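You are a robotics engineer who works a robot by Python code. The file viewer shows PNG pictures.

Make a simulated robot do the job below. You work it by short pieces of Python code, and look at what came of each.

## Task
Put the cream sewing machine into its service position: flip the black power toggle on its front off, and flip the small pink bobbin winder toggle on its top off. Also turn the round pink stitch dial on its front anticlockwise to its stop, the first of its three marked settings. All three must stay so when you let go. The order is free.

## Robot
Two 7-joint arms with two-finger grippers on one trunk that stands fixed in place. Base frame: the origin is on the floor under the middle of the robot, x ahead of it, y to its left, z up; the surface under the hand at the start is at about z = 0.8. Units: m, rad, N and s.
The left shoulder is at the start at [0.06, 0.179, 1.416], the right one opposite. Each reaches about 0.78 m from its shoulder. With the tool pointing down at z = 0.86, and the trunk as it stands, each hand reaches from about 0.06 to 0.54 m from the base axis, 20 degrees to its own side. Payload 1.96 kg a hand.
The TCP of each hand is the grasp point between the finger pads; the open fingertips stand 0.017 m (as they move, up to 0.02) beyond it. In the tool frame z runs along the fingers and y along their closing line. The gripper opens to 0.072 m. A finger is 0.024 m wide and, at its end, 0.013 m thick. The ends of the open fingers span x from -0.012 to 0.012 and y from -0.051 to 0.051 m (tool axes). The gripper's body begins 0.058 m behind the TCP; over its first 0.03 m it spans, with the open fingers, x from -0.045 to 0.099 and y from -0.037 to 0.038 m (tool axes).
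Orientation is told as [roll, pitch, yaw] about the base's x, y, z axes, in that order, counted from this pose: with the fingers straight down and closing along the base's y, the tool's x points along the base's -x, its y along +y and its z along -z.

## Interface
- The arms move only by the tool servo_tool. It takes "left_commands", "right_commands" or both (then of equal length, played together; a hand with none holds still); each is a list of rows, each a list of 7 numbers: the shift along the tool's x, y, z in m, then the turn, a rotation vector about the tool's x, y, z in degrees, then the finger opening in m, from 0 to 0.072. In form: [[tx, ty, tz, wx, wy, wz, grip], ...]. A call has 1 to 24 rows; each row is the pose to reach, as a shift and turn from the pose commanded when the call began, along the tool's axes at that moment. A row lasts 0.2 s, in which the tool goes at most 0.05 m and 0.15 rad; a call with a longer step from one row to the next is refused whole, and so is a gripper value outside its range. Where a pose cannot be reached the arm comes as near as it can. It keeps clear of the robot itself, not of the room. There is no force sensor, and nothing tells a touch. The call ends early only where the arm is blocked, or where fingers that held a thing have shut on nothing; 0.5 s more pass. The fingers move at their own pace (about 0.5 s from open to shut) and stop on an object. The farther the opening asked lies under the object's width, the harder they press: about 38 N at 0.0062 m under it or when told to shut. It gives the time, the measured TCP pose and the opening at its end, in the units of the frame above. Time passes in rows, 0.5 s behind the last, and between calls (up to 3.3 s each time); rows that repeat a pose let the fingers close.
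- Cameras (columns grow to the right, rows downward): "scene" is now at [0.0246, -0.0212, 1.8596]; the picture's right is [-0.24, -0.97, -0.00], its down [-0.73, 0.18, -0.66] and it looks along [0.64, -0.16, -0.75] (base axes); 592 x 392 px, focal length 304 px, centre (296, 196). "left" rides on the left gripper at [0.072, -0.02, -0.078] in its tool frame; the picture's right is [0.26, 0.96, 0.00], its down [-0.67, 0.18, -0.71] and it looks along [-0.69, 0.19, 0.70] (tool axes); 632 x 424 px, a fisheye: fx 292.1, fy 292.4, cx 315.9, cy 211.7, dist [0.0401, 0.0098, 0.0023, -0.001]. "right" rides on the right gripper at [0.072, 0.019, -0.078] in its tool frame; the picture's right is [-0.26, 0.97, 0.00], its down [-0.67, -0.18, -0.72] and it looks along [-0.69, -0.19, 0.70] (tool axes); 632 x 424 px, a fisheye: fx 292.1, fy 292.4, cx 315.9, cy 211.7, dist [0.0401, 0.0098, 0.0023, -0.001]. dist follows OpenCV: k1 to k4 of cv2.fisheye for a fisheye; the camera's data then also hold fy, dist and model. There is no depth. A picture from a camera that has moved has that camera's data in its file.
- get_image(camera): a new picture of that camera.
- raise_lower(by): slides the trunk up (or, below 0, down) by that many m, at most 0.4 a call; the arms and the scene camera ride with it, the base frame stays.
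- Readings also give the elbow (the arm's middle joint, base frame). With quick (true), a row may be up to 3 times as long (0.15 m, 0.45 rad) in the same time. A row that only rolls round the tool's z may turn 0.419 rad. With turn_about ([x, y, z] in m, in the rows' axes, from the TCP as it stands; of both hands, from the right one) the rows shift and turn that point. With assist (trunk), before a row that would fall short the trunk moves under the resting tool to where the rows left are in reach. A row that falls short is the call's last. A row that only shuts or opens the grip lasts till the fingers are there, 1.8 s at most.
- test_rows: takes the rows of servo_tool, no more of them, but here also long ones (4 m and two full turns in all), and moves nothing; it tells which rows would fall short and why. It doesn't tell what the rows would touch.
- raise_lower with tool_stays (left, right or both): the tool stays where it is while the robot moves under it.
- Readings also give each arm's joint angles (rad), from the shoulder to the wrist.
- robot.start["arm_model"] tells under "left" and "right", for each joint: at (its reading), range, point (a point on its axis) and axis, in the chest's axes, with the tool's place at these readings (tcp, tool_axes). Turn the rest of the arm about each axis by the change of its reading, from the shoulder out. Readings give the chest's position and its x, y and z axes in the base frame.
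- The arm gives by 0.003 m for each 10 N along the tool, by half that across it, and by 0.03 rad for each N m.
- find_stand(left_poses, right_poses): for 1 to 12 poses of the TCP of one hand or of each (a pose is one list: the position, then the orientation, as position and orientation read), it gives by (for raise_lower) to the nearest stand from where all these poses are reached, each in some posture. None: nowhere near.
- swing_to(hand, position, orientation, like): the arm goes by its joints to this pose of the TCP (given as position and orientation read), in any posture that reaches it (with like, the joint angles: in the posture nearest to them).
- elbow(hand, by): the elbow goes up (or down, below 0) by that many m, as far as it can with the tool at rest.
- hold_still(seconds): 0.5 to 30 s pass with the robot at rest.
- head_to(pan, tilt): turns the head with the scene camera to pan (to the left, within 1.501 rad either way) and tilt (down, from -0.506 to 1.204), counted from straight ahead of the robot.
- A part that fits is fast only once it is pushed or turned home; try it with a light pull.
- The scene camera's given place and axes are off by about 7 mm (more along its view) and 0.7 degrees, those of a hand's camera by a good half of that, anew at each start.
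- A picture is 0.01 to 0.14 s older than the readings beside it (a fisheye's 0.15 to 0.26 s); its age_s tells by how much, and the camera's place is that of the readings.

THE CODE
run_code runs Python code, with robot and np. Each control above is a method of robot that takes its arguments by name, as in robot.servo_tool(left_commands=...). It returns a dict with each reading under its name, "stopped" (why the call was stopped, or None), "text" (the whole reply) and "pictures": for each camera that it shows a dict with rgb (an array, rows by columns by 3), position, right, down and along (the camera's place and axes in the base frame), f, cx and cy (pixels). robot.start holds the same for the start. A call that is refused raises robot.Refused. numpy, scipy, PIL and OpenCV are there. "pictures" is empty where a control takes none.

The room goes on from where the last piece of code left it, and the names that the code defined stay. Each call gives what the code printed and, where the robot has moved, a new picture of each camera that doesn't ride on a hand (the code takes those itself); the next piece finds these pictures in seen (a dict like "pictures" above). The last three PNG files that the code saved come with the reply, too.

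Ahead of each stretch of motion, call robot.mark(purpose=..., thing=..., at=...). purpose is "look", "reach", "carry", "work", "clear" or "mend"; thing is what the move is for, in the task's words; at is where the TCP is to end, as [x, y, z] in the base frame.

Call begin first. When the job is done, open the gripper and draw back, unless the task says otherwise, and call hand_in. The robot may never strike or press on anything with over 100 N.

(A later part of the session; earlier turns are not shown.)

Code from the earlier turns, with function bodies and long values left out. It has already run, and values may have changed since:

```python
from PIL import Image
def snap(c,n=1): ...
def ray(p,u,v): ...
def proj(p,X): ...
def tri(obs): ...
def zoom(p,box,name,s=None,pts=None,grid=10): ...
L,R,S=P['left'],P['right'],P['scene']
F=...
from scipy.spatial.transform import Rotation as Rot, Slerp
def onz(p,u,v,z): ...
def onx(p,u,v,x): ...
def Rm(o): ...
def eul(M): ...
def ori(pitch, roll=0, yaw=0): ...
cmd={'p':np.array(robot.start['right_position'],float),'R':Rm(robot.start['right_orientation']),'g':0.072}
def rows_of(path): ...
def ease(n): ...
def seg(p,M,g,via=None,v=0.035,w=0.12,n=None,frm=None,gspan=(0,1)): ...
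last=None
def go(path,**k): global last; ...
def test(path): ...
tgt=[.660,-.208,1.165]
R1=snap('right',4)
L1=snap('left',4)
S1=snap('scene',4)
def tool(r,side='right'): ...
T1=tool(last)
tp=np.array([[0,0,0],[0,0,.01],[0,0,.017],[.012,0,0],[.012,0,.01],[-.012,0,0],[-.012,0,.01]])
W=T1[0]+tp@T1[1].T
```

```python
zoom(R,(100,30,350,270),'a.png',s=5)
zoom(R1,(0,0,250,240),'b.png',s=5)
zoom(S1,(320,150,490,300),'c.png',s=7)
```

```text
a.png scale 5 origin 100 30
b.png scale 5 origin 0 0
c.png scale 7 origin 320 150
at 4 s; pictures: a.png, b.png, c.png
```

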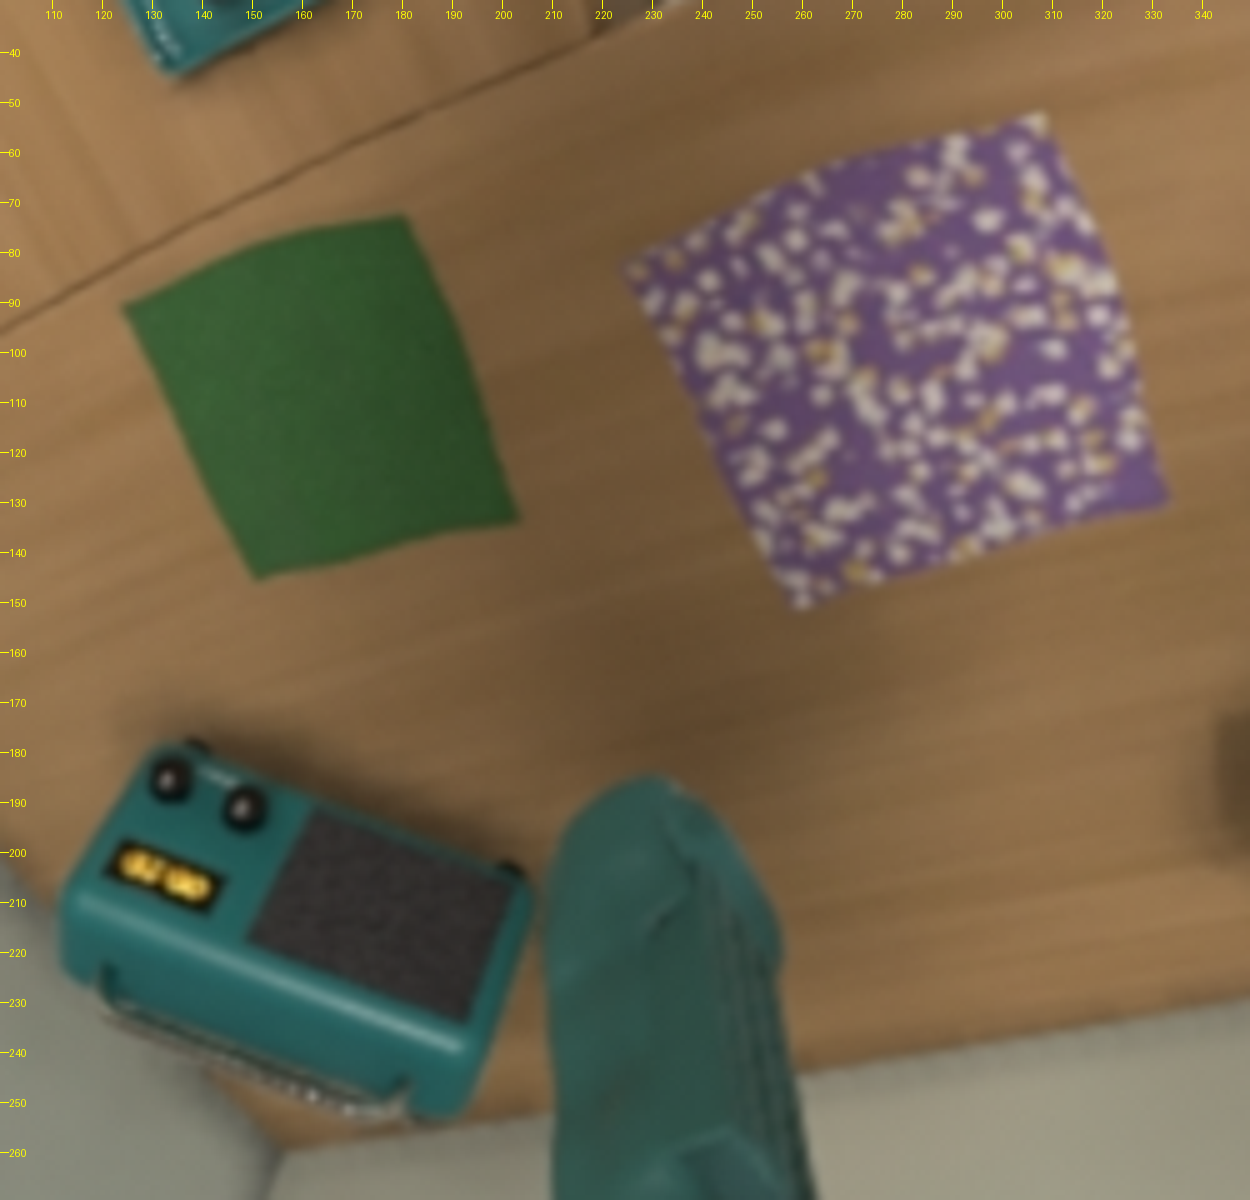

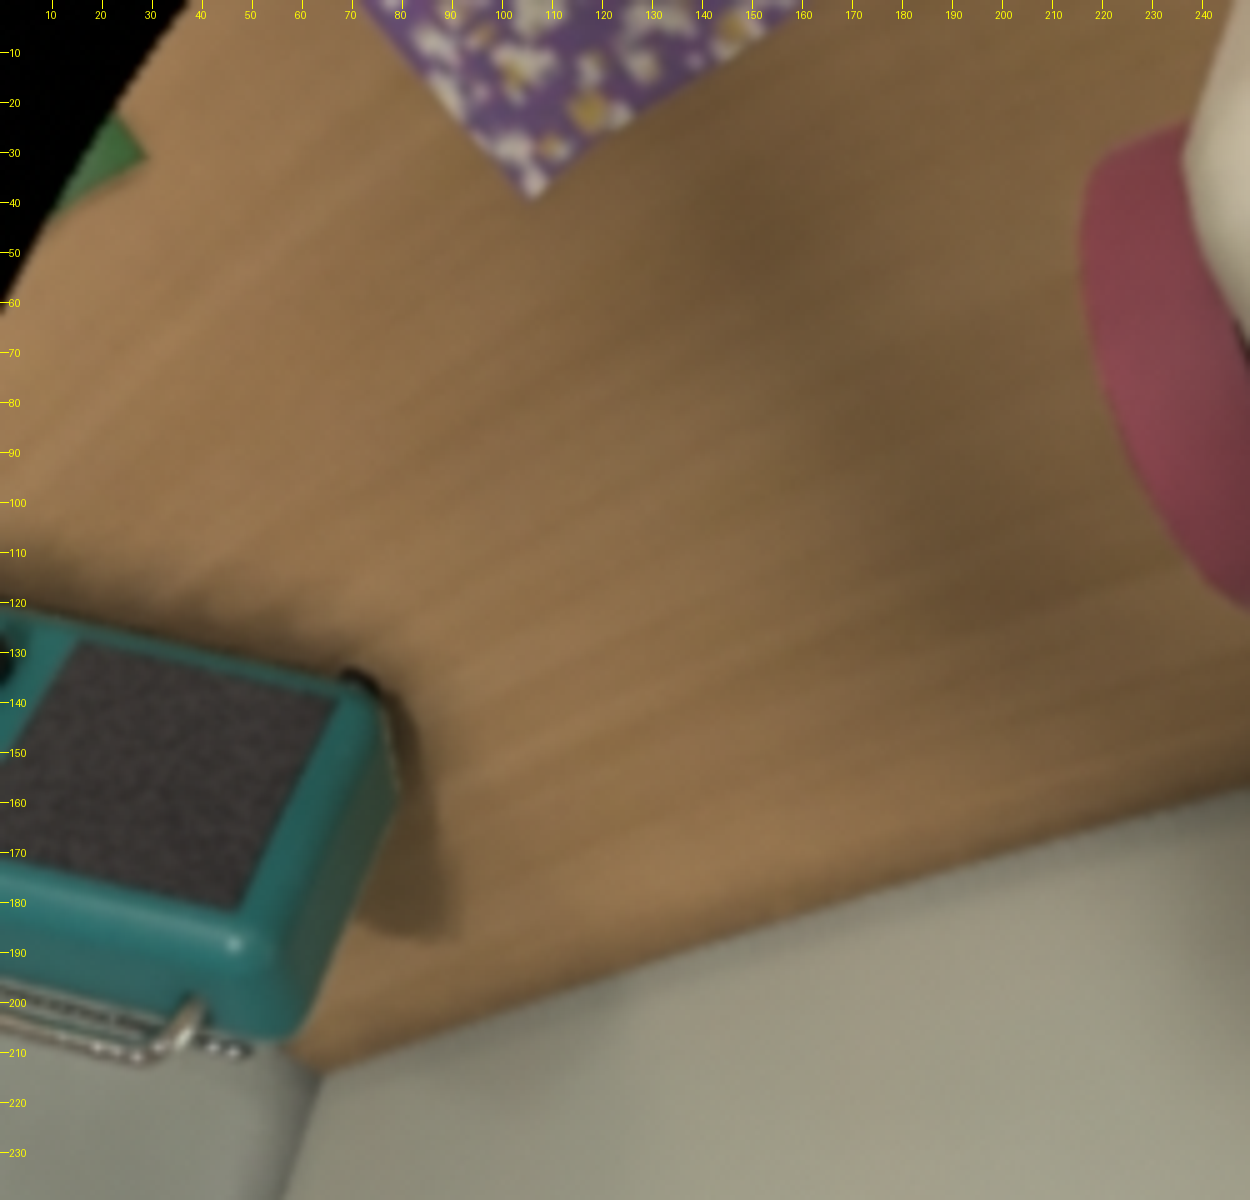

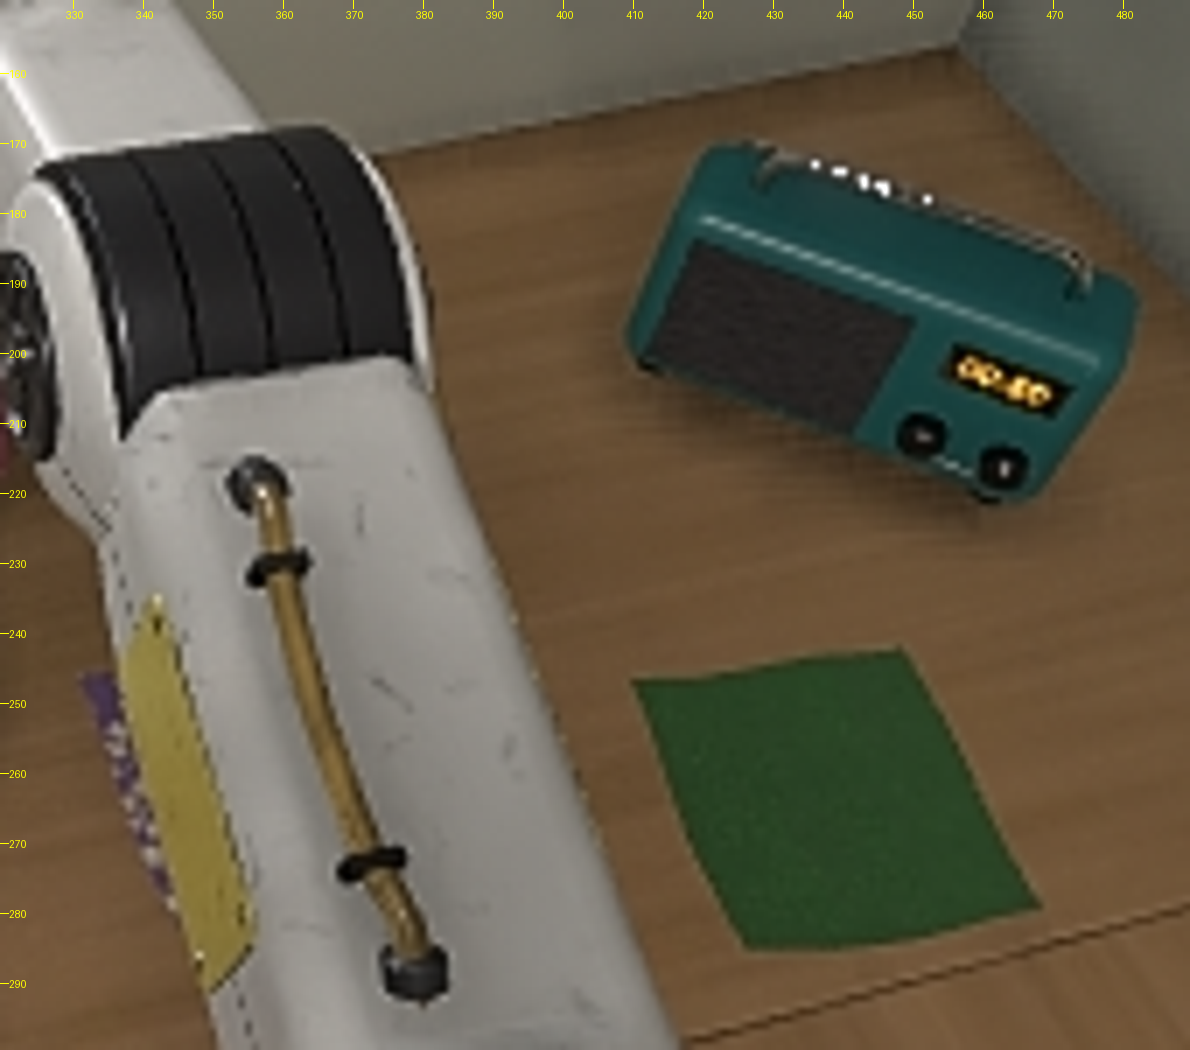

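```python
zoom(R1,(200,60,560,380),'a.png',s=4)
zoom(L,(130,110,490,380),'b.png',s=4)
zoom(R,(190,120,520,380),'c.png',s=4)
print(robot.get_image(camera='right')['text'])
```

```text
a.png scale 4 origin 200 60
b.png scale 4 origin 130 110
c.png scale 4 origin 190 120
taken
at 4 s; pictures: a.png, b.png, c.png
```

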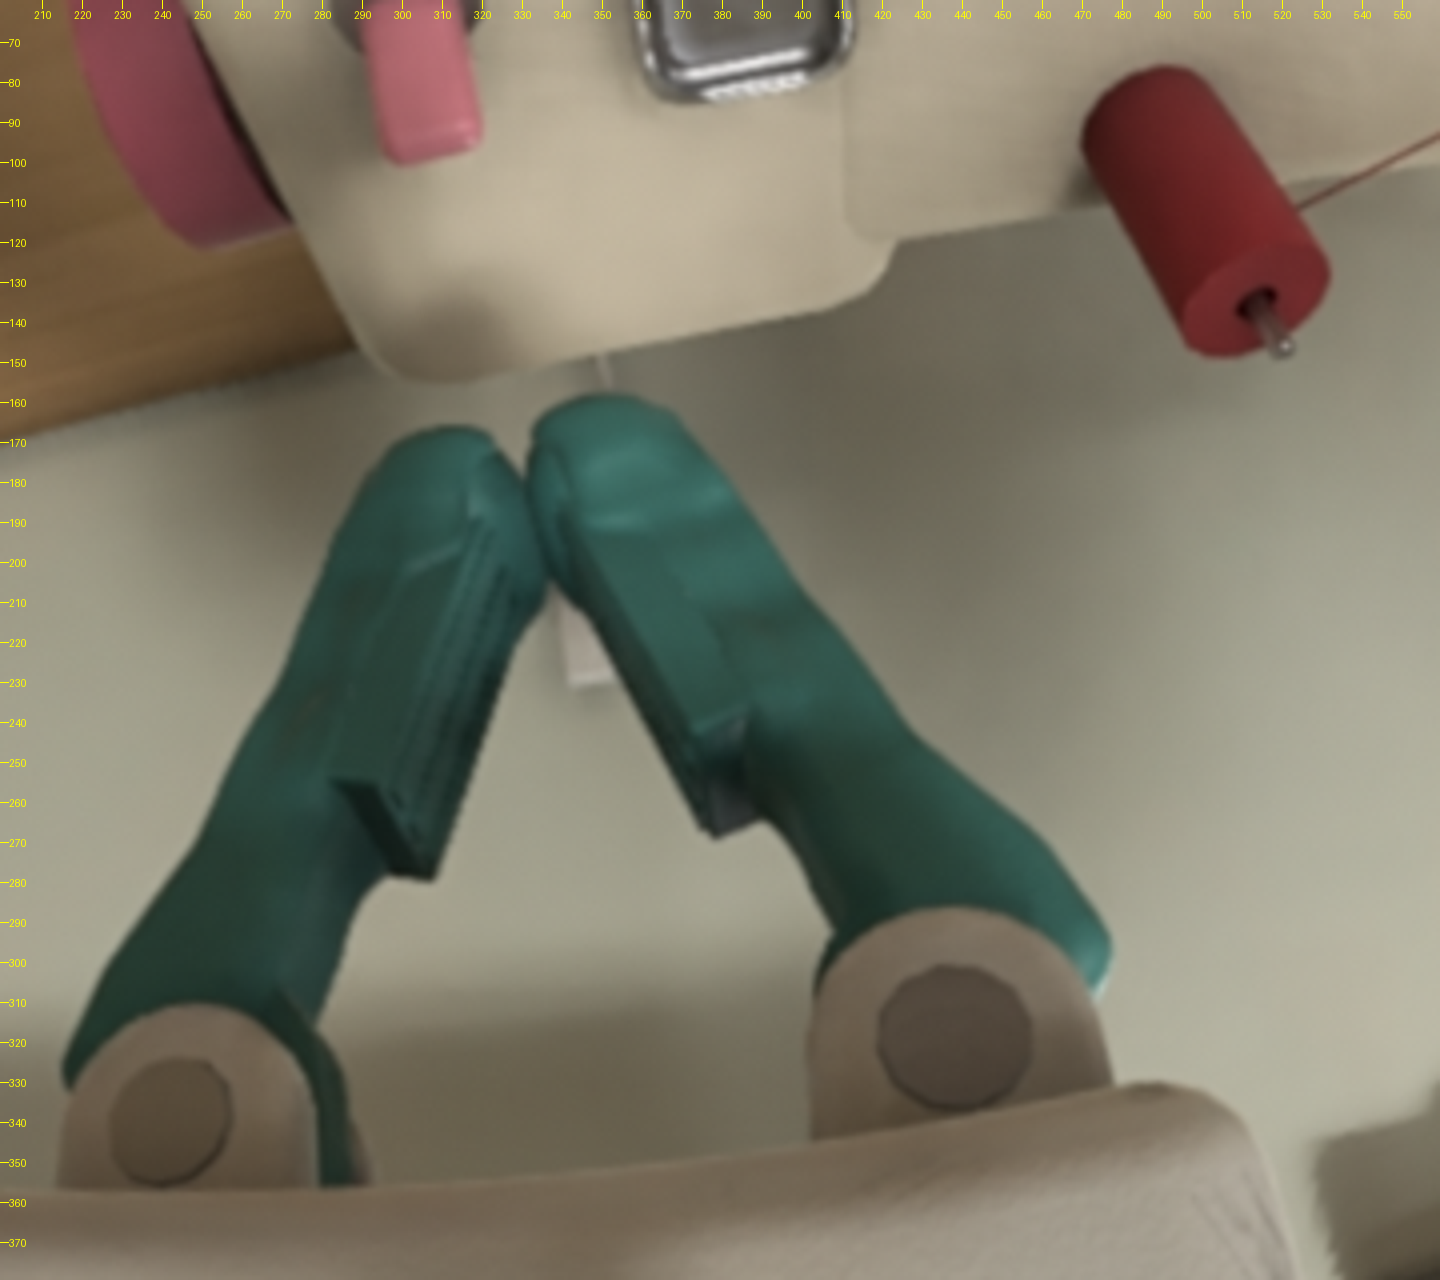

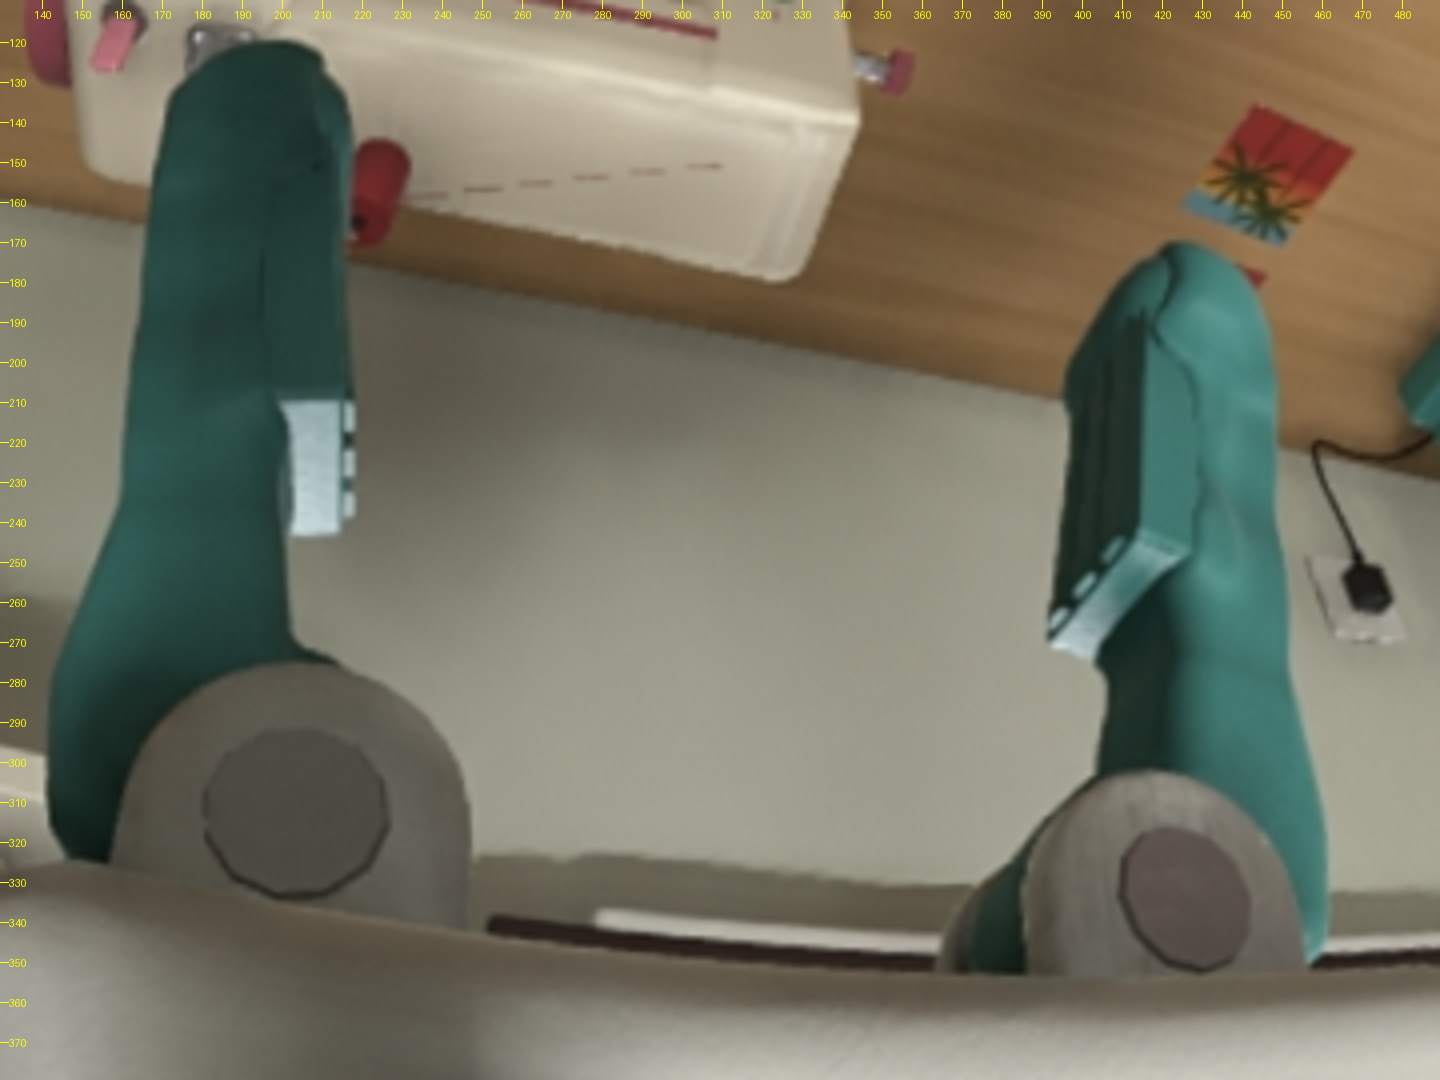

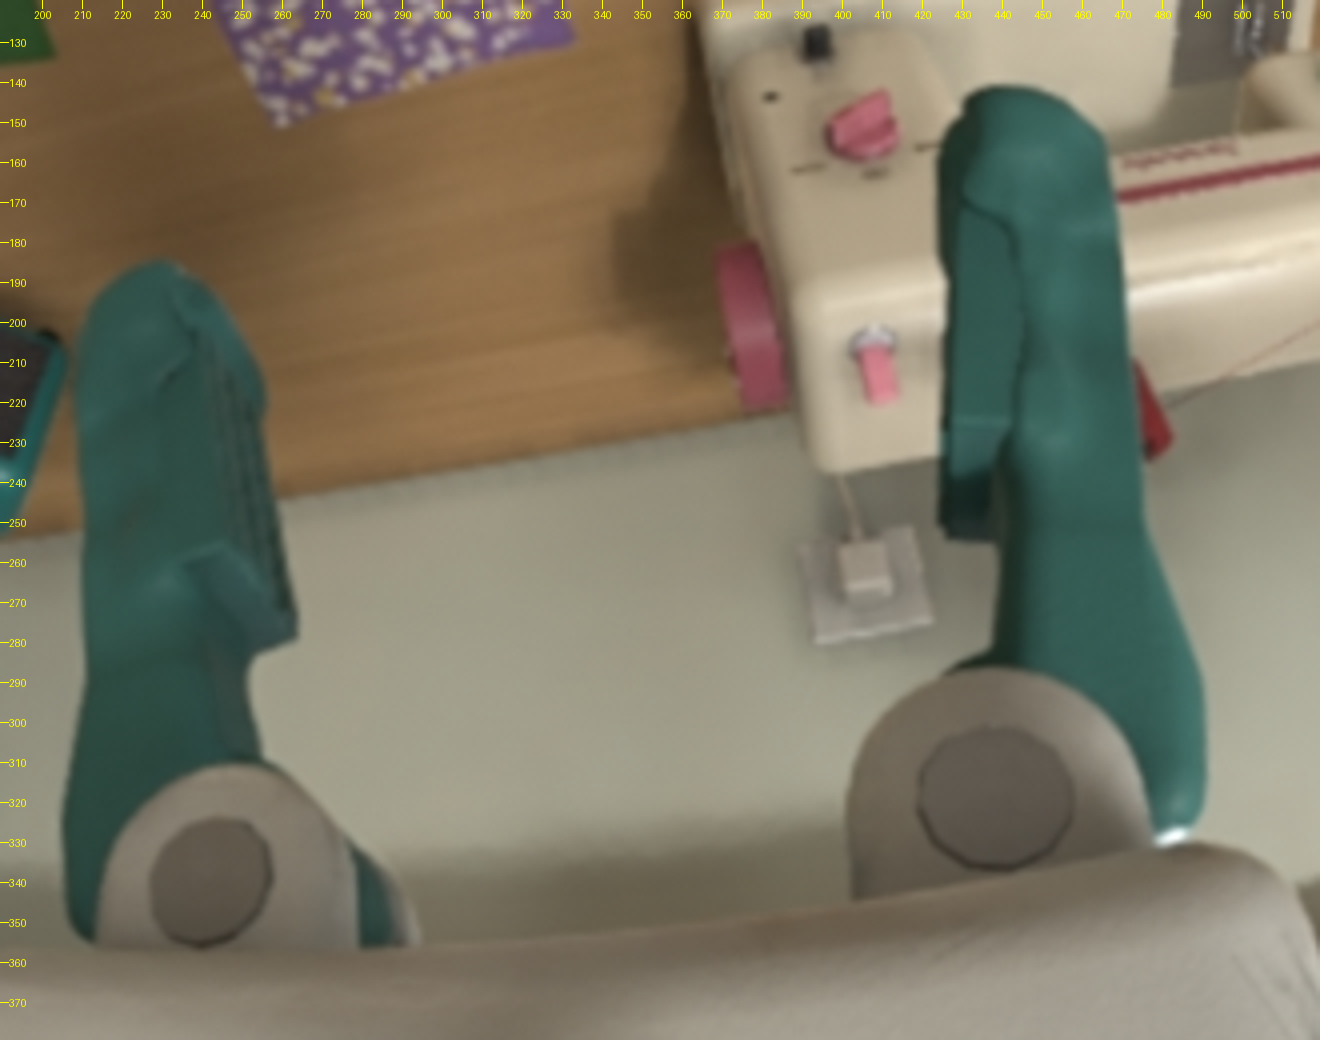

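```python
from scipy.optimize import least_squares
V={'L':(L,'left'),'R':(R,'right'),'S':(S,'scene'),'R1':(R1,'right'),'S1':(S1,'scene')}
TP={'L':tool(robot.start,'left'),'R':tool(robot.start),'R1':T1}
OB={}
for k,(l,r,s) in F.items():
    OB[k]={n:q for n,q in zip('LRS',(l,r,s)) if q}
del OB['black_base']
OB['pink_base']['R1']=(301.2,59.5); OB['pink_tip']['R1']=(308,95.5)
OB['purple_c']={'L':(165.3,51),'R':(333.7,130.3),'S1':(331,246)}
OB['purple_far']={'R':(258.7,152),'R1':(105.5,40)}
OB['green_a']={'R':(203.8,133.7),'R1':(29.5,31),'S1':(409.6,246.6)}
OB['green_b']={'R':(150.7,145.6),'S1':(448.3,242)}
OB['green_c']={'R':(123.6,90.7),'S1':(468.3,279.2)}
OB['green_d']={'R':(180.5,72.3),'S1':(425.8,285)}
OB['spk_a']={'R':(201.8,205.7),'R1':(67.3,139.6),'S1':(411.7,200.3)}
OB['spk_b']={'R':(192.7,234.3),'R1':(47.5,181.6),'S1':(418.7,183.5)}
OB['spk_c']={'R':(162.7,191.2),'R1':(15.3,127.5),'S1':(441.3,211.7)}
OB['corner']={'R':(156.3,259.5),'R1':(64.3,214),'S1':(456,156)}
OB['spool']={'L':(219,164.8),'R':(476.7,231),'R1':(513.7,135.3),'S':(267.2,193.3)}
OB['stripe']={'L':(308.5,117.8),'R':(527.3,158.6),'S':(234.6,233.8)}
OB['plate']={'L':(304.7,78.5),'R':(484.3,112.3),'S':(245.2,260)}
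OB['plate2']={'L':(340,87),'R':(514.8,108.2)}
# tool features: name, view, sx, sy, uv
TF=[('hub','R',1,-1,(242.3,339.5)),('hub','R',1,1,(438,318.6)),('hub','L',1,-1,(203.3,312.3)),('hub','L',1,1,(425.7,333.8)),
('po','L',1,-1,(214.5,209.6)),('po','L',-1,-1,(214.3,243)),('po','L',1,1,(414.5,241.8)),('po','L',-1,1,(393,270)),
('po','R',1,-1,(244.5,255)),('po','R',-1,-1,(263.5,279)),('po','R',1,1,(427.5,224)),('po','R',-1,1,(426,254)),
('pc','R1',1,-1,(293.5,255)),('pc','R1',-1,-1,(307.5,279.5)),('pc','R1',1,1,(373,242)),('pc','R1',-1,1,(378,269.5)),
('tip','R1',0,0,(332.5,187))]
tf0={'hub':[.015,.022,-.05],'po':[.008,.03,-.02],'pc':[.008,.012,-.02],'tip':[0,0,.01]}
def corr(p,e):
    A=np.c_[p['right'],p['down'],p['along']]; U,_,Vt=np.linalg.svd(A);A=U@Vt
    q=dict(p);q['position']=np.array(p['position'])+A@e[:3];B=A@Rot.from_rotvec(e[3:]).as_matrix()
    q['right'],q['down'],q['along']=B.T
    return q
E={};LM={};PE={}
def bundle(show=()):
    cams=['left','right','scene'];vs=list(V);ks=list(OB);ts=list(tf0)
    x0=np.r_[np.zeros(18+6*len(vs)),np.concatenate([tri([(V[n][0],*q) for n,q in OB[k].items()])[0] for k in ks]),np.concatenate([tf0[t] for t in ts])]
    def un(x):
        e={c:x[6*i:6*i+6] for i,c in enumerate(cams)};pe={v:x[18+6*i:24+6*i] for i,v in enumerate(vs)};o=18+6*len(vs)
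        lm={k:x[o+3*i:o+3*i+3] for i,k in enumerate(ks)};o+=3*len(ks)
        tf={k:x[o+3*i:o+3*i+3] for i,k in enumerate(ts)};return e,pe,lm,tf
    def f(x,pr=False):
        e,pe,lm,tf=un(x);r=[]
        for c in cams: r+=list(e[c]/(np.r_[[.007]*3,[.012]*3]*(1 if c=='scene' else .6)))
        for v in vs: r+=list(pe[v]/np.r_[[.0007]*3,[.002]*3])
        Q={v:corr(V[v][0],e[V[v][1]]+pe[v]) for v in vs};Q0={v:corr(V[v][0],e[V[v][1]]) for v in TP}
        for k in ks:
            for n,q in OB[k].items():
                d=proj(Q[n],lm[k])[0]-q; r+=list(d/.7)
                if pr and np.linalg.norm(d)>1.3: print('res',k,n,d.round(1))
        for t,v,sx,sy,q in TF:
            d=proj(Q0[v],TP[v][0]+TP[v][1]@(tf[t]*[sx,sy,1]))[0]-q; r+=list(d/1.2)
            if pr and np.linalg.norm(d)>1.5: print('res',t,v,d.round(1))
        for t in ts: r+=list((tf[t]-tf0[t])/.05)
        return np.array(r)
    s=least_squares(f,x0,loss='soft_l1',f_scale=2,x_scale=.01);f(s.x,True)
    e,pe,lm,tf=un(s.x);E.update(e);LM.update(lm);PE.update(pe)
    sd=un(np.sqrt(np.diag(np.linalg.pinv(s.jac.T@s.jac))))
    for c in cams: print(c,(e[c][:3]*1000).round(1),np.degrees(e[c][3:]).round(2))
    for k in (show or ks): print(k,lm[k].round(4),(sd[2][k]*1000).round(1))
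    for t in ts: print(t,tf[t].round(4))
bundle()
```

```text
res dial_bar_r S [ 0.2 -1.3]
res po L [-0.1 -1.8]
left [0.9 3.3 7.2] [ 0.01 -0.15  0.27]
right [-8.6 -3.7 -2.7] [ 0.04 -0.14 -0.16]
scene [ 3.  -1.7 -4.3] [-0.08  0.42  0.53]
mark_top [ 0.6162 -0.1951  0.999 ] [4.4 1.5 5.6]
mark_right [ 0.6153 -0.2234  0.9876] [4.4 1.6 5.8]
mark_left [ 0.6174 -0.1665  0.9835] [ 6.9  3.5 12.5]
dot [ 0.6154 -0.2299  0.9243] [4.7 1.7 6.8]
pink_tip [ 0.6575 -0.2145  1.0946] [4.2 1.1 4.6]
pink_base [ 0.6463 -0.2143  1.0756] [3.9 1.1 4.7]
black_tip [ 0.5946 -0.1997  0.9045] [4.6 1.7 7. ]
dial_bar_l [ 0.5961 -0.1802  0.9649] [4.4 1.5 6. ]
dial_bar_r [ 0.5951 -0.2093  0.9827] [4.3 1.5 5.8]
green [0.6185 0.0538 0.9816] [4.7 2.2 6.2]
blue [0.4572 0.0705 0.8055] [4.4 2.8 8.3]
brown [0.4553 0.1688 0.8073] [4.5 3.6 8.5]
purple_c [ 0.6319 -0.3274  0.8038] [5.4 2.8 9.5]
purple_far [ 0.6414 -0.5229  0.8044] [4.4 3.6 6.2]
green_a [ 0.5506 -0.638   0.8006] [4.3 3.8 5.8]
green_b [ 0.5305 -0.8019  0.8021] [11.9 21.1 25.8]
green_c [ 0.3664 -0.7807  0.8014] [ 5.5 12.7 16. ]
green_d [ 0.3863 -0.6151  0.8012] [ 6.  11.2 19.8]
spk_a [ 0.7559 -0.7538  0.8261] [5.4 5.6 6.7]
spk_b [ 0.7565 -0.7507  0.9346] [5.  4.9 5.4]
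spk_c [ 0.663  -0.8393  0.831 ] [5.  5.8 6.4]
corner [ 0.9992 -1.1545  0.7942] [ 9.5 11.8  9.3]
spool [ 0.696  -0.1001  1.1161] [3.7 1.3 3.6]
stripe [0.6238 0.0275 1.0361] [4.6 1.9 5.5]
plate [0.6159 0.014  0.8717] [5.1 2.3 7.6]
plate2 [0.6145 0.0916 0.8736] [5.2 3.2 8.2]
hub [ 0.009   0.0252 -0.0523]
po [ 0.0078  0.0295 -0.0225]
pc [ 0.0077  0.0124 -0.025 ]
tip [0.     0.     0.0121]
at 4 s; pictures: none, as the robot has not moved
```

```python
for pit in (15,17,19,21):
    pa=seg([.680,-.2145,1.127],ori(pit),0.0,v=.02)
    print(pit); test(pa+[([.683,-.2145,1.098],ori(pit),0),([.65,-.2145,1.11],ori(pit),0)])
```

```text
15
every row is in reach
17
every row is in reach
19
every row is in reach
21
every row is in reach
at 4 s; pictures: scene
```

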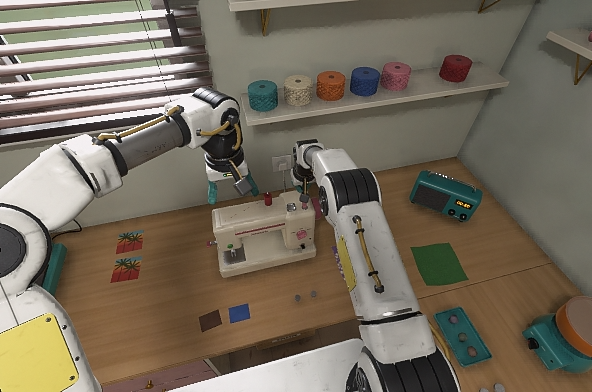

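```python
tgt=[.680,-.2145,1.125]
robot.mark(purpose='reach',thing='pink bobbin winder toggle',at=tgt)
go(seg(tgt,ori(15),0.0,v=.02))
T2=tool(last);TL2=tool(last,'left')
R2=snap('right',4);L2=snap('left',4)
Image.fromarray(R2['rgb']).resize((1264,848),Image.BICUBIC).save('r.png')
ks=['pink_tip','pink_base','spool','spk_a','spk_b','corner']
pp=proj(corr(R2,E['right']),np.array([LM[k] for k in ks]));print(dict(zip(ks,pp.round(1).tolist())))
zoom(R2,(260,20,460,220),'a.png',pts=pp)
zoom(L2,(125,100,200,175),'c.png')
```

```text
clock: 5.4
left_position: [0.4652, -0.0029, 1.4055]
left_orientation: [0.0, 0.002, 0.0]
left_gripper_width: 0.0719
left_joint angles: [0.422, 0.728, 1.281, 1.499, 2.442, -1.435, -2.258]
left_elbow: [0.2392, 0.2239, 1.6123]
right_position: [0.6791, -0.2139, 1.126]
right_orientation: [-0.001, -0.261, -0.001]
right_gripper_width: 0.0
right_joint angles: [0.066, 1.445, 0.019, 0.579, -0.005, 0.853, -0.061]
right_elbow: [0.3304, -0.1971, 1.4148]
right joints allow a turn about the tool's z of: [3.142, -3.142]
trunk travel left (down, up): [-0.961, 0.029]
chest position: [0.0035, -0.0007, 1.4153]
chest axes: [[1.0, 0.0, -0.0028], [0.0, 1.0, 0.0004], [0.0028, -0.0004, 1.0]]
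head pan, tilt: [-0.243, 0.843]
stopped None err [-0.0009  0.0006  0.001 ] [0.07 0.05 0.06]
{'pink_tip': [318.6, 110.7], 'pink_base': [309.0, 60.7], 'spool': [572.0, 165.3], 'spk_a': [54.8, 145.9], 'spk_b': [33.2, 192.0], 'corner': [57.3, 220.9]}
a.png scale 5 origin 260 20
c.png scale 14 origin 125 100
at 5 s; pictures: scene, r.png, a.png, c.png
```

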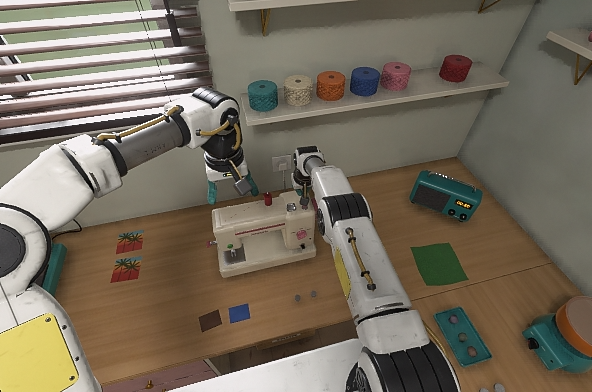

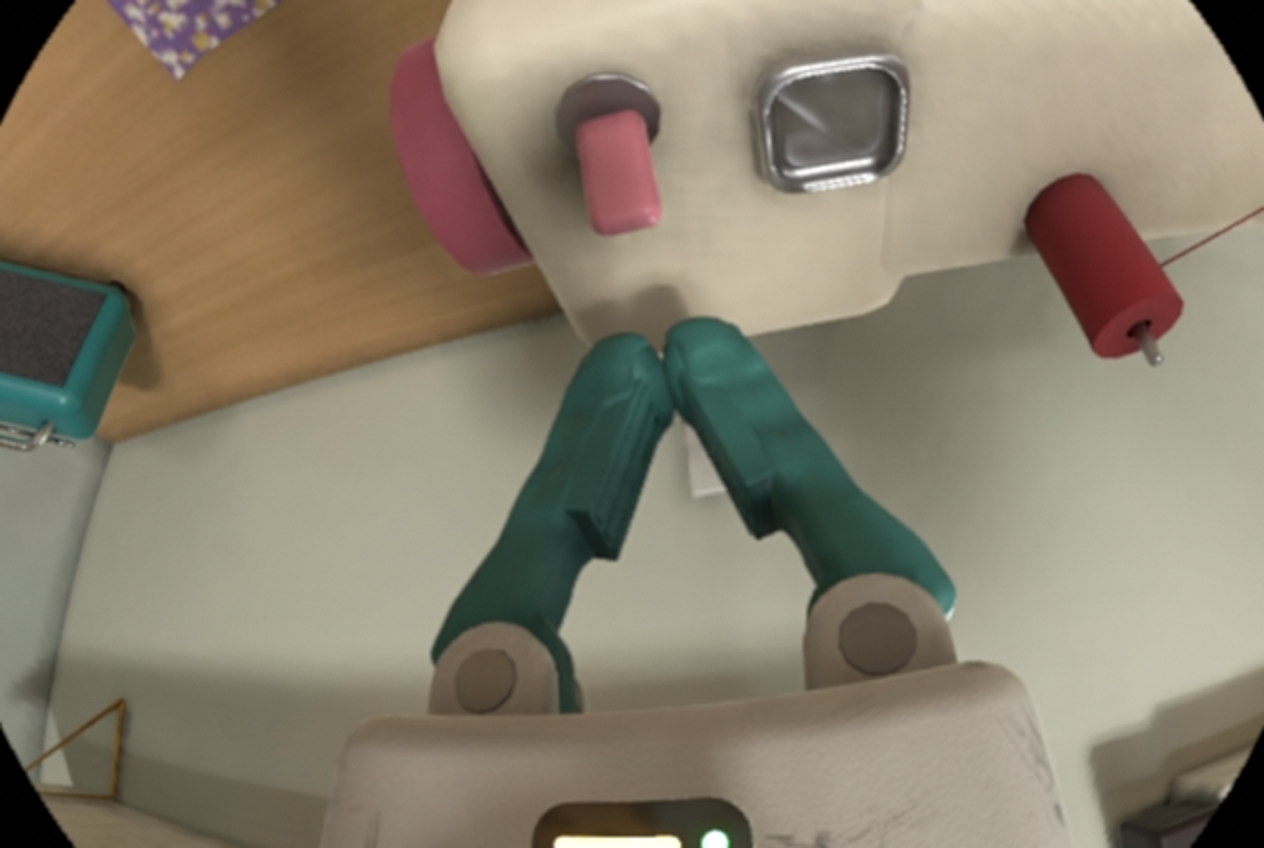

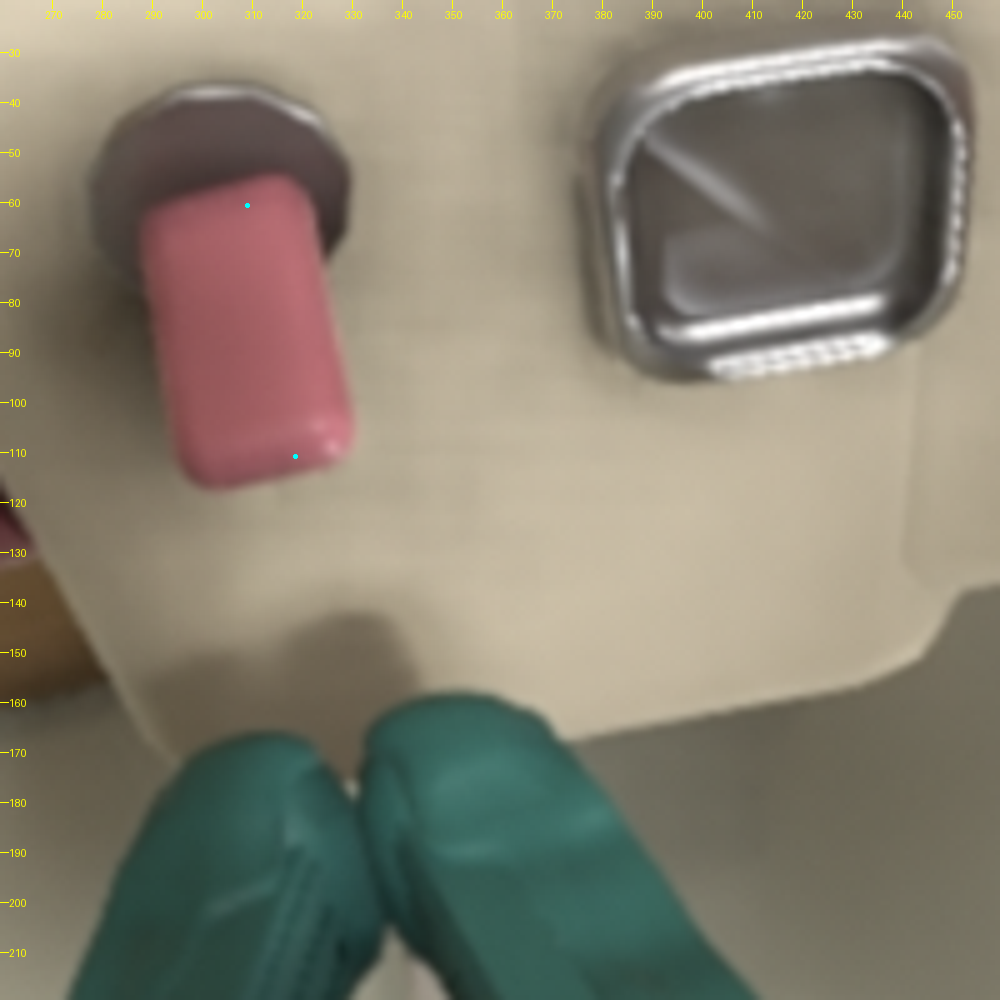

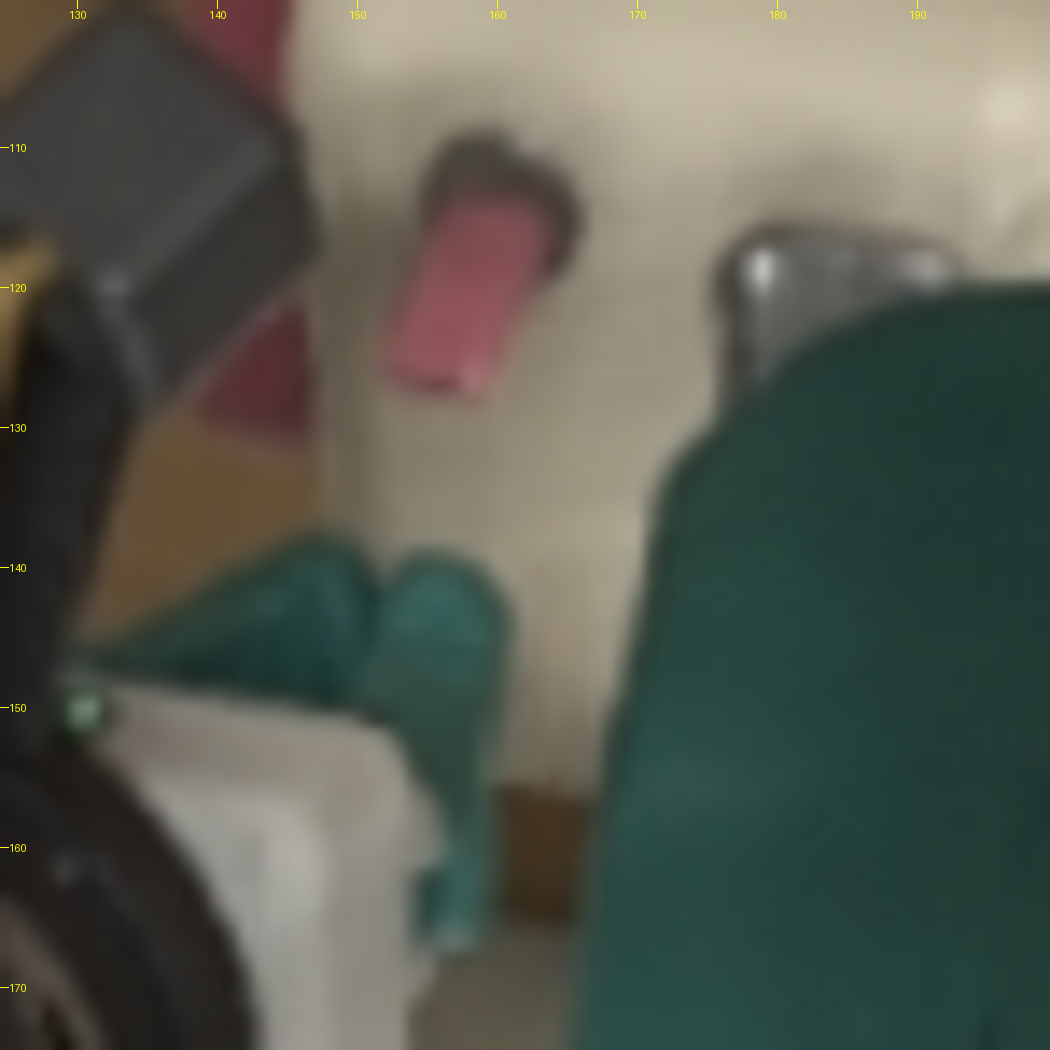

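```python
V['R2']=(R2,'right');TP['R2']=T2
OB['pink_base']['R2']=(303.6,59.5);OB['pink_tip']['R2']=(313.3,110.3)
OB['spool']['R2']=(569.5,164.5);OB['spk_a']['R2']=(53,146.5);OB['spk_b']['R2']=(31.5,192.5);OB['corner']['R2']=(55.5,221);OB['purple_far']['R2']=(89,40)
OB['col_l']={'R1':(282,60),'R2':(277.3,60.3)};OB['col_r']={'R1':(320.3,58),'R2':(329.8,57.6)}
OB['btn']={'R1':(385.3,58),'R2':(417,60),'S':(290.6,206.5)}
OB['btn_r']={'R1':(411,55),'R2':(451.2,56)}
OB['plug']={'R':(400.8,268),'R1':(342,231),'R2':(346,249)}
bundle()
for n in ('R1','R2'): print(n,PE[n].round(4))
q=corr(R2,E['right'])
print('rel. in R2 only', onz(q,303.6,59.5,LM['pink_base'][2]),onz(q,313.3,110.3,LM['pink_tip'][2]))
ql=corr(L2,E['left'])
print('tip in L2',proj(ql,T2[0]+T2[1]@[0,0,.013]), 'seen ~ (151.3,143)')
for a,b in (((312,166),(147.5,138)),((351,157.7),(155.5,138.8))):
    X=tri([(q,*a),(ql,*b)]);print(X,T2[1].T@(X[0]-T2[0]))
for a in ((312,166),(351,157.7)):
    o,d=ray(q,*a);o=T2[1].T@(o-T2[0]);d=T2[1].T@d
    print([(o+d*(x-o[0])/d[0]).round(4) for x in (.004,.008,.011)])
```

```text
res pink_tip R1 [-1.4  0.5]
res pink_base R1 [-1.4  0.1]
res dial_bar_r S [ 0.2 -1.3]
res plug R [0.  4.9]
res plug R1 [-1.1 -4.1]
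res po L [-0.1 -1.7]
left [1.1 2.4 6.6] [ 0.06 -0.26  0.33]
right [-8.7 -4.7 -3.3] [ 0.1  -0.18 -0.13]
scene [ 2.7 -1.1 -2.9] [-0.11  0.5   0.58]
mark_top [ 0.6138 -0.1956  1.0002] [4.3 1.4 5.4]
mark_right [ 0.6127 -0.2238  0.9888] [4.3 1.5 5.6]
mark_left [ 0.6148 -0.1671  0.985 ] [ 6.8  3.4 12.3]
dot [ 0.6128 -0.2303  0.9259] [4.5 1.7 6.5]
pink_tip [ 0.6551 -0.2152  1.0951] [4.1 1.  4.4]
pink_base [ 0.6439 -0.2149  1.0761] [3.7 1.  4.5]
black_tip [ 0.5921 -0.2002  0.9062] [4.5 1.6 6.7]
dial_bar_l [ 0.5937 -0.1808  0.9663] [4.3 1.4 5.8]
dial_bar_r [ 0.5927 -0.2098  0.984 ] [4.2 1.4 5.6]
green [0.6165 0.0524 0.9827] [4.7 2.1 6. ]
blue [0.4557 0.0692 0.8073] [4.3 2.7 8. ]
brown [0.4539 0.1672 0.8091] [4.4 3.5 8.2]
purple_c [ 0.6287 -0.3275  0.8064] [5.2 2.7 9.2]
purple_far [ 0.6394 -0.5233  0.8037] [4.1 3.3 5.7]
green_a [ 0.5477 -0.6372  0.8019] [4.2 3.7 5.7]
green_b [ 0.5276 -0.8009  0.8032] [11.8 21.1 25.8]
green_c [ 0.364  -0.7793  0.8028] [ 5.4 12.6 15.9]
green_d [ 0.384  -0.6142  0.8026] [ 5.9 11.1 19.8]
spk_a [ 0.7529 -0.7535  0.8268] [5.  5.  5.9]
spk_b [ 0.7538 -0.7507  0.9347] [4.6 4.4 4.9]
spk_c [ 0.6593 -0.8379  0.8325] [4.9 5.7 6.2]
corner [ 0.9941 -1.1533  0.795 ] [ 8.5 10.6  8.2]
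spool [ 0.6937 -0.1014  1.1162] [3.5 1.2 3.4]
stripe [0.6218 0.0262 1.037 ] [4.5 1.8 5.3]
plate [0.6137 0.0127 0.8733] [4.9 2.2 7.4]
plate2 [0.6124 0.0899 0.8754] [5.1 3.  7.9]
col_l [ 0.5821 -0.2008  1.1831] [3.7 1.1 4.6]
col_r [ 0.6607 -0.206   1.0513] [ 9.3  1.2 15. ]
btn [ 0.6563 -0.1692  1.0745] [4.1 1.2 4.9]
btn_r [ 0.6555 -0.1547  1.0768] [4.  1.5 4.8]
plug [ 0.8695 -0.2349  1.0653] [12.2  1.9  5.9]
hub [ 0.0092  0.0256 -0.0516]
po [ 0.0079  0.03   -0.0213]
pc [ 0.0078  0.0126 -0.0239]
tip [0.     0.     0.0138]
R1 [ 0.     -0.0003  0.0005  0.0012 -0.003  -0.001 ]
R2 [ 0.0001  0.0004 -0.0004 -0.0002  0.0039  0.0014]
rel. in R2 only [ 0.6434 -0.2158  1.0761] [ 0.6547 -0.216   1.0951]
tip in L2 [[153.07877432 146.75460687]] seen ~ (151.3,143)
(array([ 0.6662, -0.2212,  1.1133]), [0.0011, 0.0011]) [ 0.01573324 -0.00730395  0.00895027]
(array([ 0.6638, -0.2062,  1.1153]), [0.001, 0.001]) [0.01755036 0.00769108 0.00637983]
[array([ 0.004 , -0.0104,  0.0269]), array([ 0.008 , -0.0091,  0.0213]), array([ 0.011 , -0.0082,  0.0171])]
[array([0.004 , 0.0073, 0.027 ]), array([0.008 , 0.0075, 0.0214]), array([0.011 , 0.0077, 0.0172])]
at 5 s; pictures: none, as the robot has not moved
```

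```python
for k in ('plug','col_l','col_r'): OB.pop(k,None)
V['L1']=(L1,'left');V['L2']=(L2,'left')
for k in ('pink_tip','pink_base'):
    OB[k]['L1']=tuple(np.add(OB[k]['L'],(0,0.2)));OB[k]['L2']=tuple(np.add(OB[k]['L'],(-.2,0.2)))
def toolray(q,T,uv):
    o,d=ray(q,*uv);return T[1].T@(o-T[0]),T[1].T@d
def sil(q,T,uv,zt,r=.008):
    o,d=toolray(q,T,uv);n=np.array([d[2],-d[0]]);n/=np.linalg.norm(n)
    return n@o[[0,2]]-(n[0]*(.012-r)+n[1]*(zt-r)+r)
def extra(Q,Q0,lm,tf):
    r=[sil(Q0['R2'],T2,(312,166),.016)/.0015,sil(Q0['R'],TP['R'],(440,141),.017)/.0015,sil(Q0['L'],TP['L'],(198,119.5),.017)/.0015]
    r+=[sil(Q['L2'],T2,(147.5,138),.016)/.002,sil(Q['L1'],T1,(139.5,140),.016)/.002]
    for v,T,uv in(('L2',T2,(151.4,142)),('L1',T1,(143.3,145))):
        o,d=toolray(Q[v],T,uv);r.append((o+d*(.006-o[0])/d[0])[1]/.0015)
    zs=[lm[k][2] for k in('blue','brown','purple_c','purple_far','green_a','green_c')]
    r+=list((np.array(zs)-np.mean(zs))/.002)
    d1,d2=[np.linalg.norm(Q[v]['position']-lm['pink_base']) for v in('R1','R2')]
    r.append((d1/d2-1.371)/.02)
    return r
import inspect
def bundle(show=()):
    cams=['left','right','scene'];vs=list(V);ks=list(OB);ts=list(tf0)
    x0=np.r_[np.concatenate([E[c] for c in cams]),np.zeros(6*len(vs)),np.concatenate([tri([(corr(V[n][0],E[V[n][1]]),*q) for n,q in OB[k].items()])[0] for k in ks]),np.concatenate([tf0[t] for t in ts])]
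    def un(x):
        e={c:x[6*i:6*i+6] for i,c in enumerate(cams)};pe={v:x[18+6*i:24+6*i] for i,v in enumerate(vs)};o=18+6*len(vs)
        lm={k:x[o+3*i:o+3*i+3] for i,k in enumerate(ks)};o+=3*len(ks)
        tf={k:x[o+3*i:o+3*i+3] for i,k in enumerate(ts)};return e,pe,lm,tf
    def f(x,pr=False):
        e,pe,lm,tf=un(x);r=[]
        for c in cams: r+=list(e[c]/(np.r_[[.007]*3,[.012]*3]*(1 if c=='scene' else .6)))
        for v in vs: r+=list(pe[v]/np.r_[[.001]*3,[.002]*3])
        Q={v:corr(V[v][0],e[V[v][1]]+pe[v]) for v in vs};Q0={v:corr(V[v][0],e[V[v][1]]) for v in TP}
        for k in ks:
            for n,q in OB[k].items():
                d=proj(Q[n],lm[k])[0]-q; r+=list(d/.7)
                if pr and np.linalg.norm(d)>1.3: print('res',k,n,d.round(1))
        for t,v,sx,sy,q in TF:
            d=proj(Q0[v],TP[v][0]+TP[v][1]@(tf[t]*[sx,sy,1]))[0]-q; r+=list(d/1.2)
            if pr and np.linalg.norm(d)>1.5: print('res',t,v,d.round(1))
        for t in ts: r+=list((tf[t]-tf0[t])/.05)
        ex=extra(Q,Q0,lm,tf)
        if pr: print('extra',np.round(ex,1))
        return np.array(r+ex)
    s=least_squares(f,x0,loss='soft_l1',f_scale=2,x_scale=.01,max_nfev=15);f(s.x,True)
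    e,pe,lm,tf=un(s.x);E.update(e);LM.update(lm);PE.update(pe)
    sd=un(np.sqrt(np.diag(np.linalg.pinv(s.jac.T@s.jac))))
    for c in cams: print(c,(e[c][:3]*1000).round(1),np.degrees(e[c][3:]).round(2))
    for k in (show or ks): print(k,lm[k].round(4),(sd[2][k]*1000).round(1))
    for t in ts: print(t,tf[t].round(4))
bundle()
```

```text
res dial_bar_r S [ 0.2 -1.3]
res po L [-0.  -1.8]
extra [ 0.4 -0.5 -0.1 -0.3  0.2 -0.4 -0.3 -0.   0.1 -0.   0.1 -0.2 -0.  -0. ]
left [1.  4.  8.8] [-0.07 -0.29  0.25]
right [-8.3 -2.9 -0.8] [-0.02 -0.21 -0.17]
scene [ 3.3 -2.5 -3.3] [-0.04  0.42  0.54]
mark_top [ 0.6187 -0.1961  0.998 ] [2.7 1.4 4. ]
mark_right [ 0.6177 -0.2244  0.9867] [2.8 1.4 4.2]
mark_left [ 0.6198 -0.1674  0.9827] [ 6.   3.4 11.8]
dot [ 0.6179 -0.231   0.9234] [3.  1.6 5. ]
pink_tip [ 0.6599 -0.2156  1.0939] [2.1 0.9 2.8]
pink_base [ 0.6485 -0.2154  1.0747] [1.9 0.9 2.9]
black_tip [ 0.5971 -0.2008  0.9034] [2.9 1.5 5.1]
dial_bar_l [ 0.5986 -0.1812  0.9638] [2.7 1.4 4.3]
dial_bar_r [ 0.5975 -0.2104  0.9818] [2.6 1.4 4.2]
green [0.6216 0.0532 0.9798] [3.1 2.  4.4]
blue [0.4601 0.0698 0.8033] [2.6 2.3 4.1]
brown [0.4586 0.1689 0.8036] [2.8 2.7 4.1]
purple_c [ 0.6343 -0.3287  0.8033] [2.8 2.  4.2]
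purple_far [ 0.6434 -0.5248  0.8037] [2.5 2.9 3.9]
green_a [ 0.5517 -0.6377  0.803 ] [2.6 3.4 3.9]
green_b [ 0.5317 -0.8018  0.8039] [10.9 20.4 24.7]
green_c [ 0.3679 -0.7803  0.8033] [3.  4.6 4.3]
green_d [ 0.3883 -0.6164  0.8008] [ 4.8 10.7 19. ]
spk_a [ 0.756  -0.7531  0.8292] [3.5 5.1 4.7]
spk_b [ 0.7567 -0.7502  0.9368] [3.2 4.5 3.7]
spk_c [ 0.6635 -0.8388  0.8333] [3.5 5.6 5. ]
corner [ 0.9955 -1.15    0.7995] [ 7.  10.2  6.8]
spool [ 0.6984 -0.1009  1.1154] [2.1 1.2 2.2]
stripe [0.6267 0.0269 1.0345] [2.9 1.7 3.9]
plate [0.619  0.0133 0.8697] [3.4 2.  5.6]
plate2 [0.6177 0.091  0.8715] [3.6 2.8 6.1]
btn [ 0.6586 -0.1701  1.0768] [3.  1.2 4.2]
btn_r [ 0.6582 -0.1557  1.0784] [3.  1.6 4.2]
hub [ 0.0088  0.0246 -0.0523]
po [ 0.0076  0.0288 -0.0232]
pc [ 0.0075  0.0121 -0.0256]
tip [0.     0.     0.0104]
at 5 s; pictures: none, as the robot has not moved
```

```python
y=-.216;M=ori(15)
robot.mark(purpose='reach',thing='pink bobbin winder toggle',at=[.678,y,1.0985])
go(seg([.678,y,1.0985],M,0.0,via=[[.682,y,1.104]],v=.012))
R3=snap('right',2);T3=tool(last)
robot.mark(purpose='work',thing='pink bobbin winder toggle',at=[.651,y,1.1055])
go([([x,y,z],M,0.) for x,z in[(.674,1.0987),(.670,1.1002),(.666,1.102),(.662,1.1035),(.658,1.1045),(.654,1.105),(.651,1.1055)]])
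R4=snap('right',4);L4=snap('left',4);T4=tool(last)
zoom(R3,(240,40,440,240),'a.png');zoom(R4,(240,80,440,280),'b.png');zoom(L4,(125,85,200,160),'c.png')
```

```text
clock: 6.4
left_position: [0.4653, -0.003, 1.4056]
left_orientation: [0.0, 0.002, 0.0]
left_gripper_width: 0.0719
left_joint angles: [0.422, 0.728, 1.281, 1.499, 2.442, -1.435, -2.258]
left_elbow: [0.2392, 0.2239, 1.6123]
right_position: [0.6764, -0.2153, 1.1005]
right_orientation: [-0.001, -0.261, -0.001]
right_gripper_width: 0.0
right_joint angles: [0.068, 1.522, 0.019, 0.518, -0.005, 0.84, -0.065]
right_elbow: [0.3304, -0.1962, 1.3941]
right joints allow a turn about the tool's z of: [3.142, -2.967]
trunk travel left (down, up): [-0.961, 0.029]
chest position: [0.0036, -0.0008, 1.4153]
chest axes: [[1.0, 0.0, -0.0028], [0.0, 1.0, 0.0004], [0.0028, -0.0004, 1.0]]
head pan, tilt: [-0.243, 0.843]
stopped None err [-0.0016  0.0007  0.002 ] [0.07 0.05 0.06]
clock: 8.1
left_position: [0.4662, -0.0037, 1.4035]
left_orientation: [0.001, 0.004, 0.0]
left_gripper_width: 0.0719
left_joint angles: [0.422, 0.728, 1.281, 1.499, 2.442, -1.435, -2.258]
left_elbow: [0.2392, 0.2239, 1.6123]
right_position: [0.6524, -0.2143, 1.1064]
right_orientation: [-0.001, -0.265, -0.001]
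right_gripper_width: 0.0
right_joint angles: [0.073, 1.304, 0.019, 0.92, -0.005, 0.651, -0.066]
right_elbow: [0.3291, -0.1988, 1.4515]
right joints allow a turn about the tool's z of: [3.491, -3.316]
trunk travel left (down, up): [-0.961, 0.029]
chest position: [0.0046, -0.0019, 1.4159]
chest axes: [[1.0, 0.0001, -0.0034], [-0.0001, 1.0, 0.0004], [0.0034, -0.0004, 1.0]]
head pan, tilt: [-0.243, 0.843]
stopped None err [0.0014 0.0017 0.0009] [ 0.07 -0.18  0.06]
a.png scale 5 origin 240 40
b.png scale 5 origin 240 80
c.png scale 14 origin 125 85
at 8 s; pictures: scene, a.png, b.png, c.png
```

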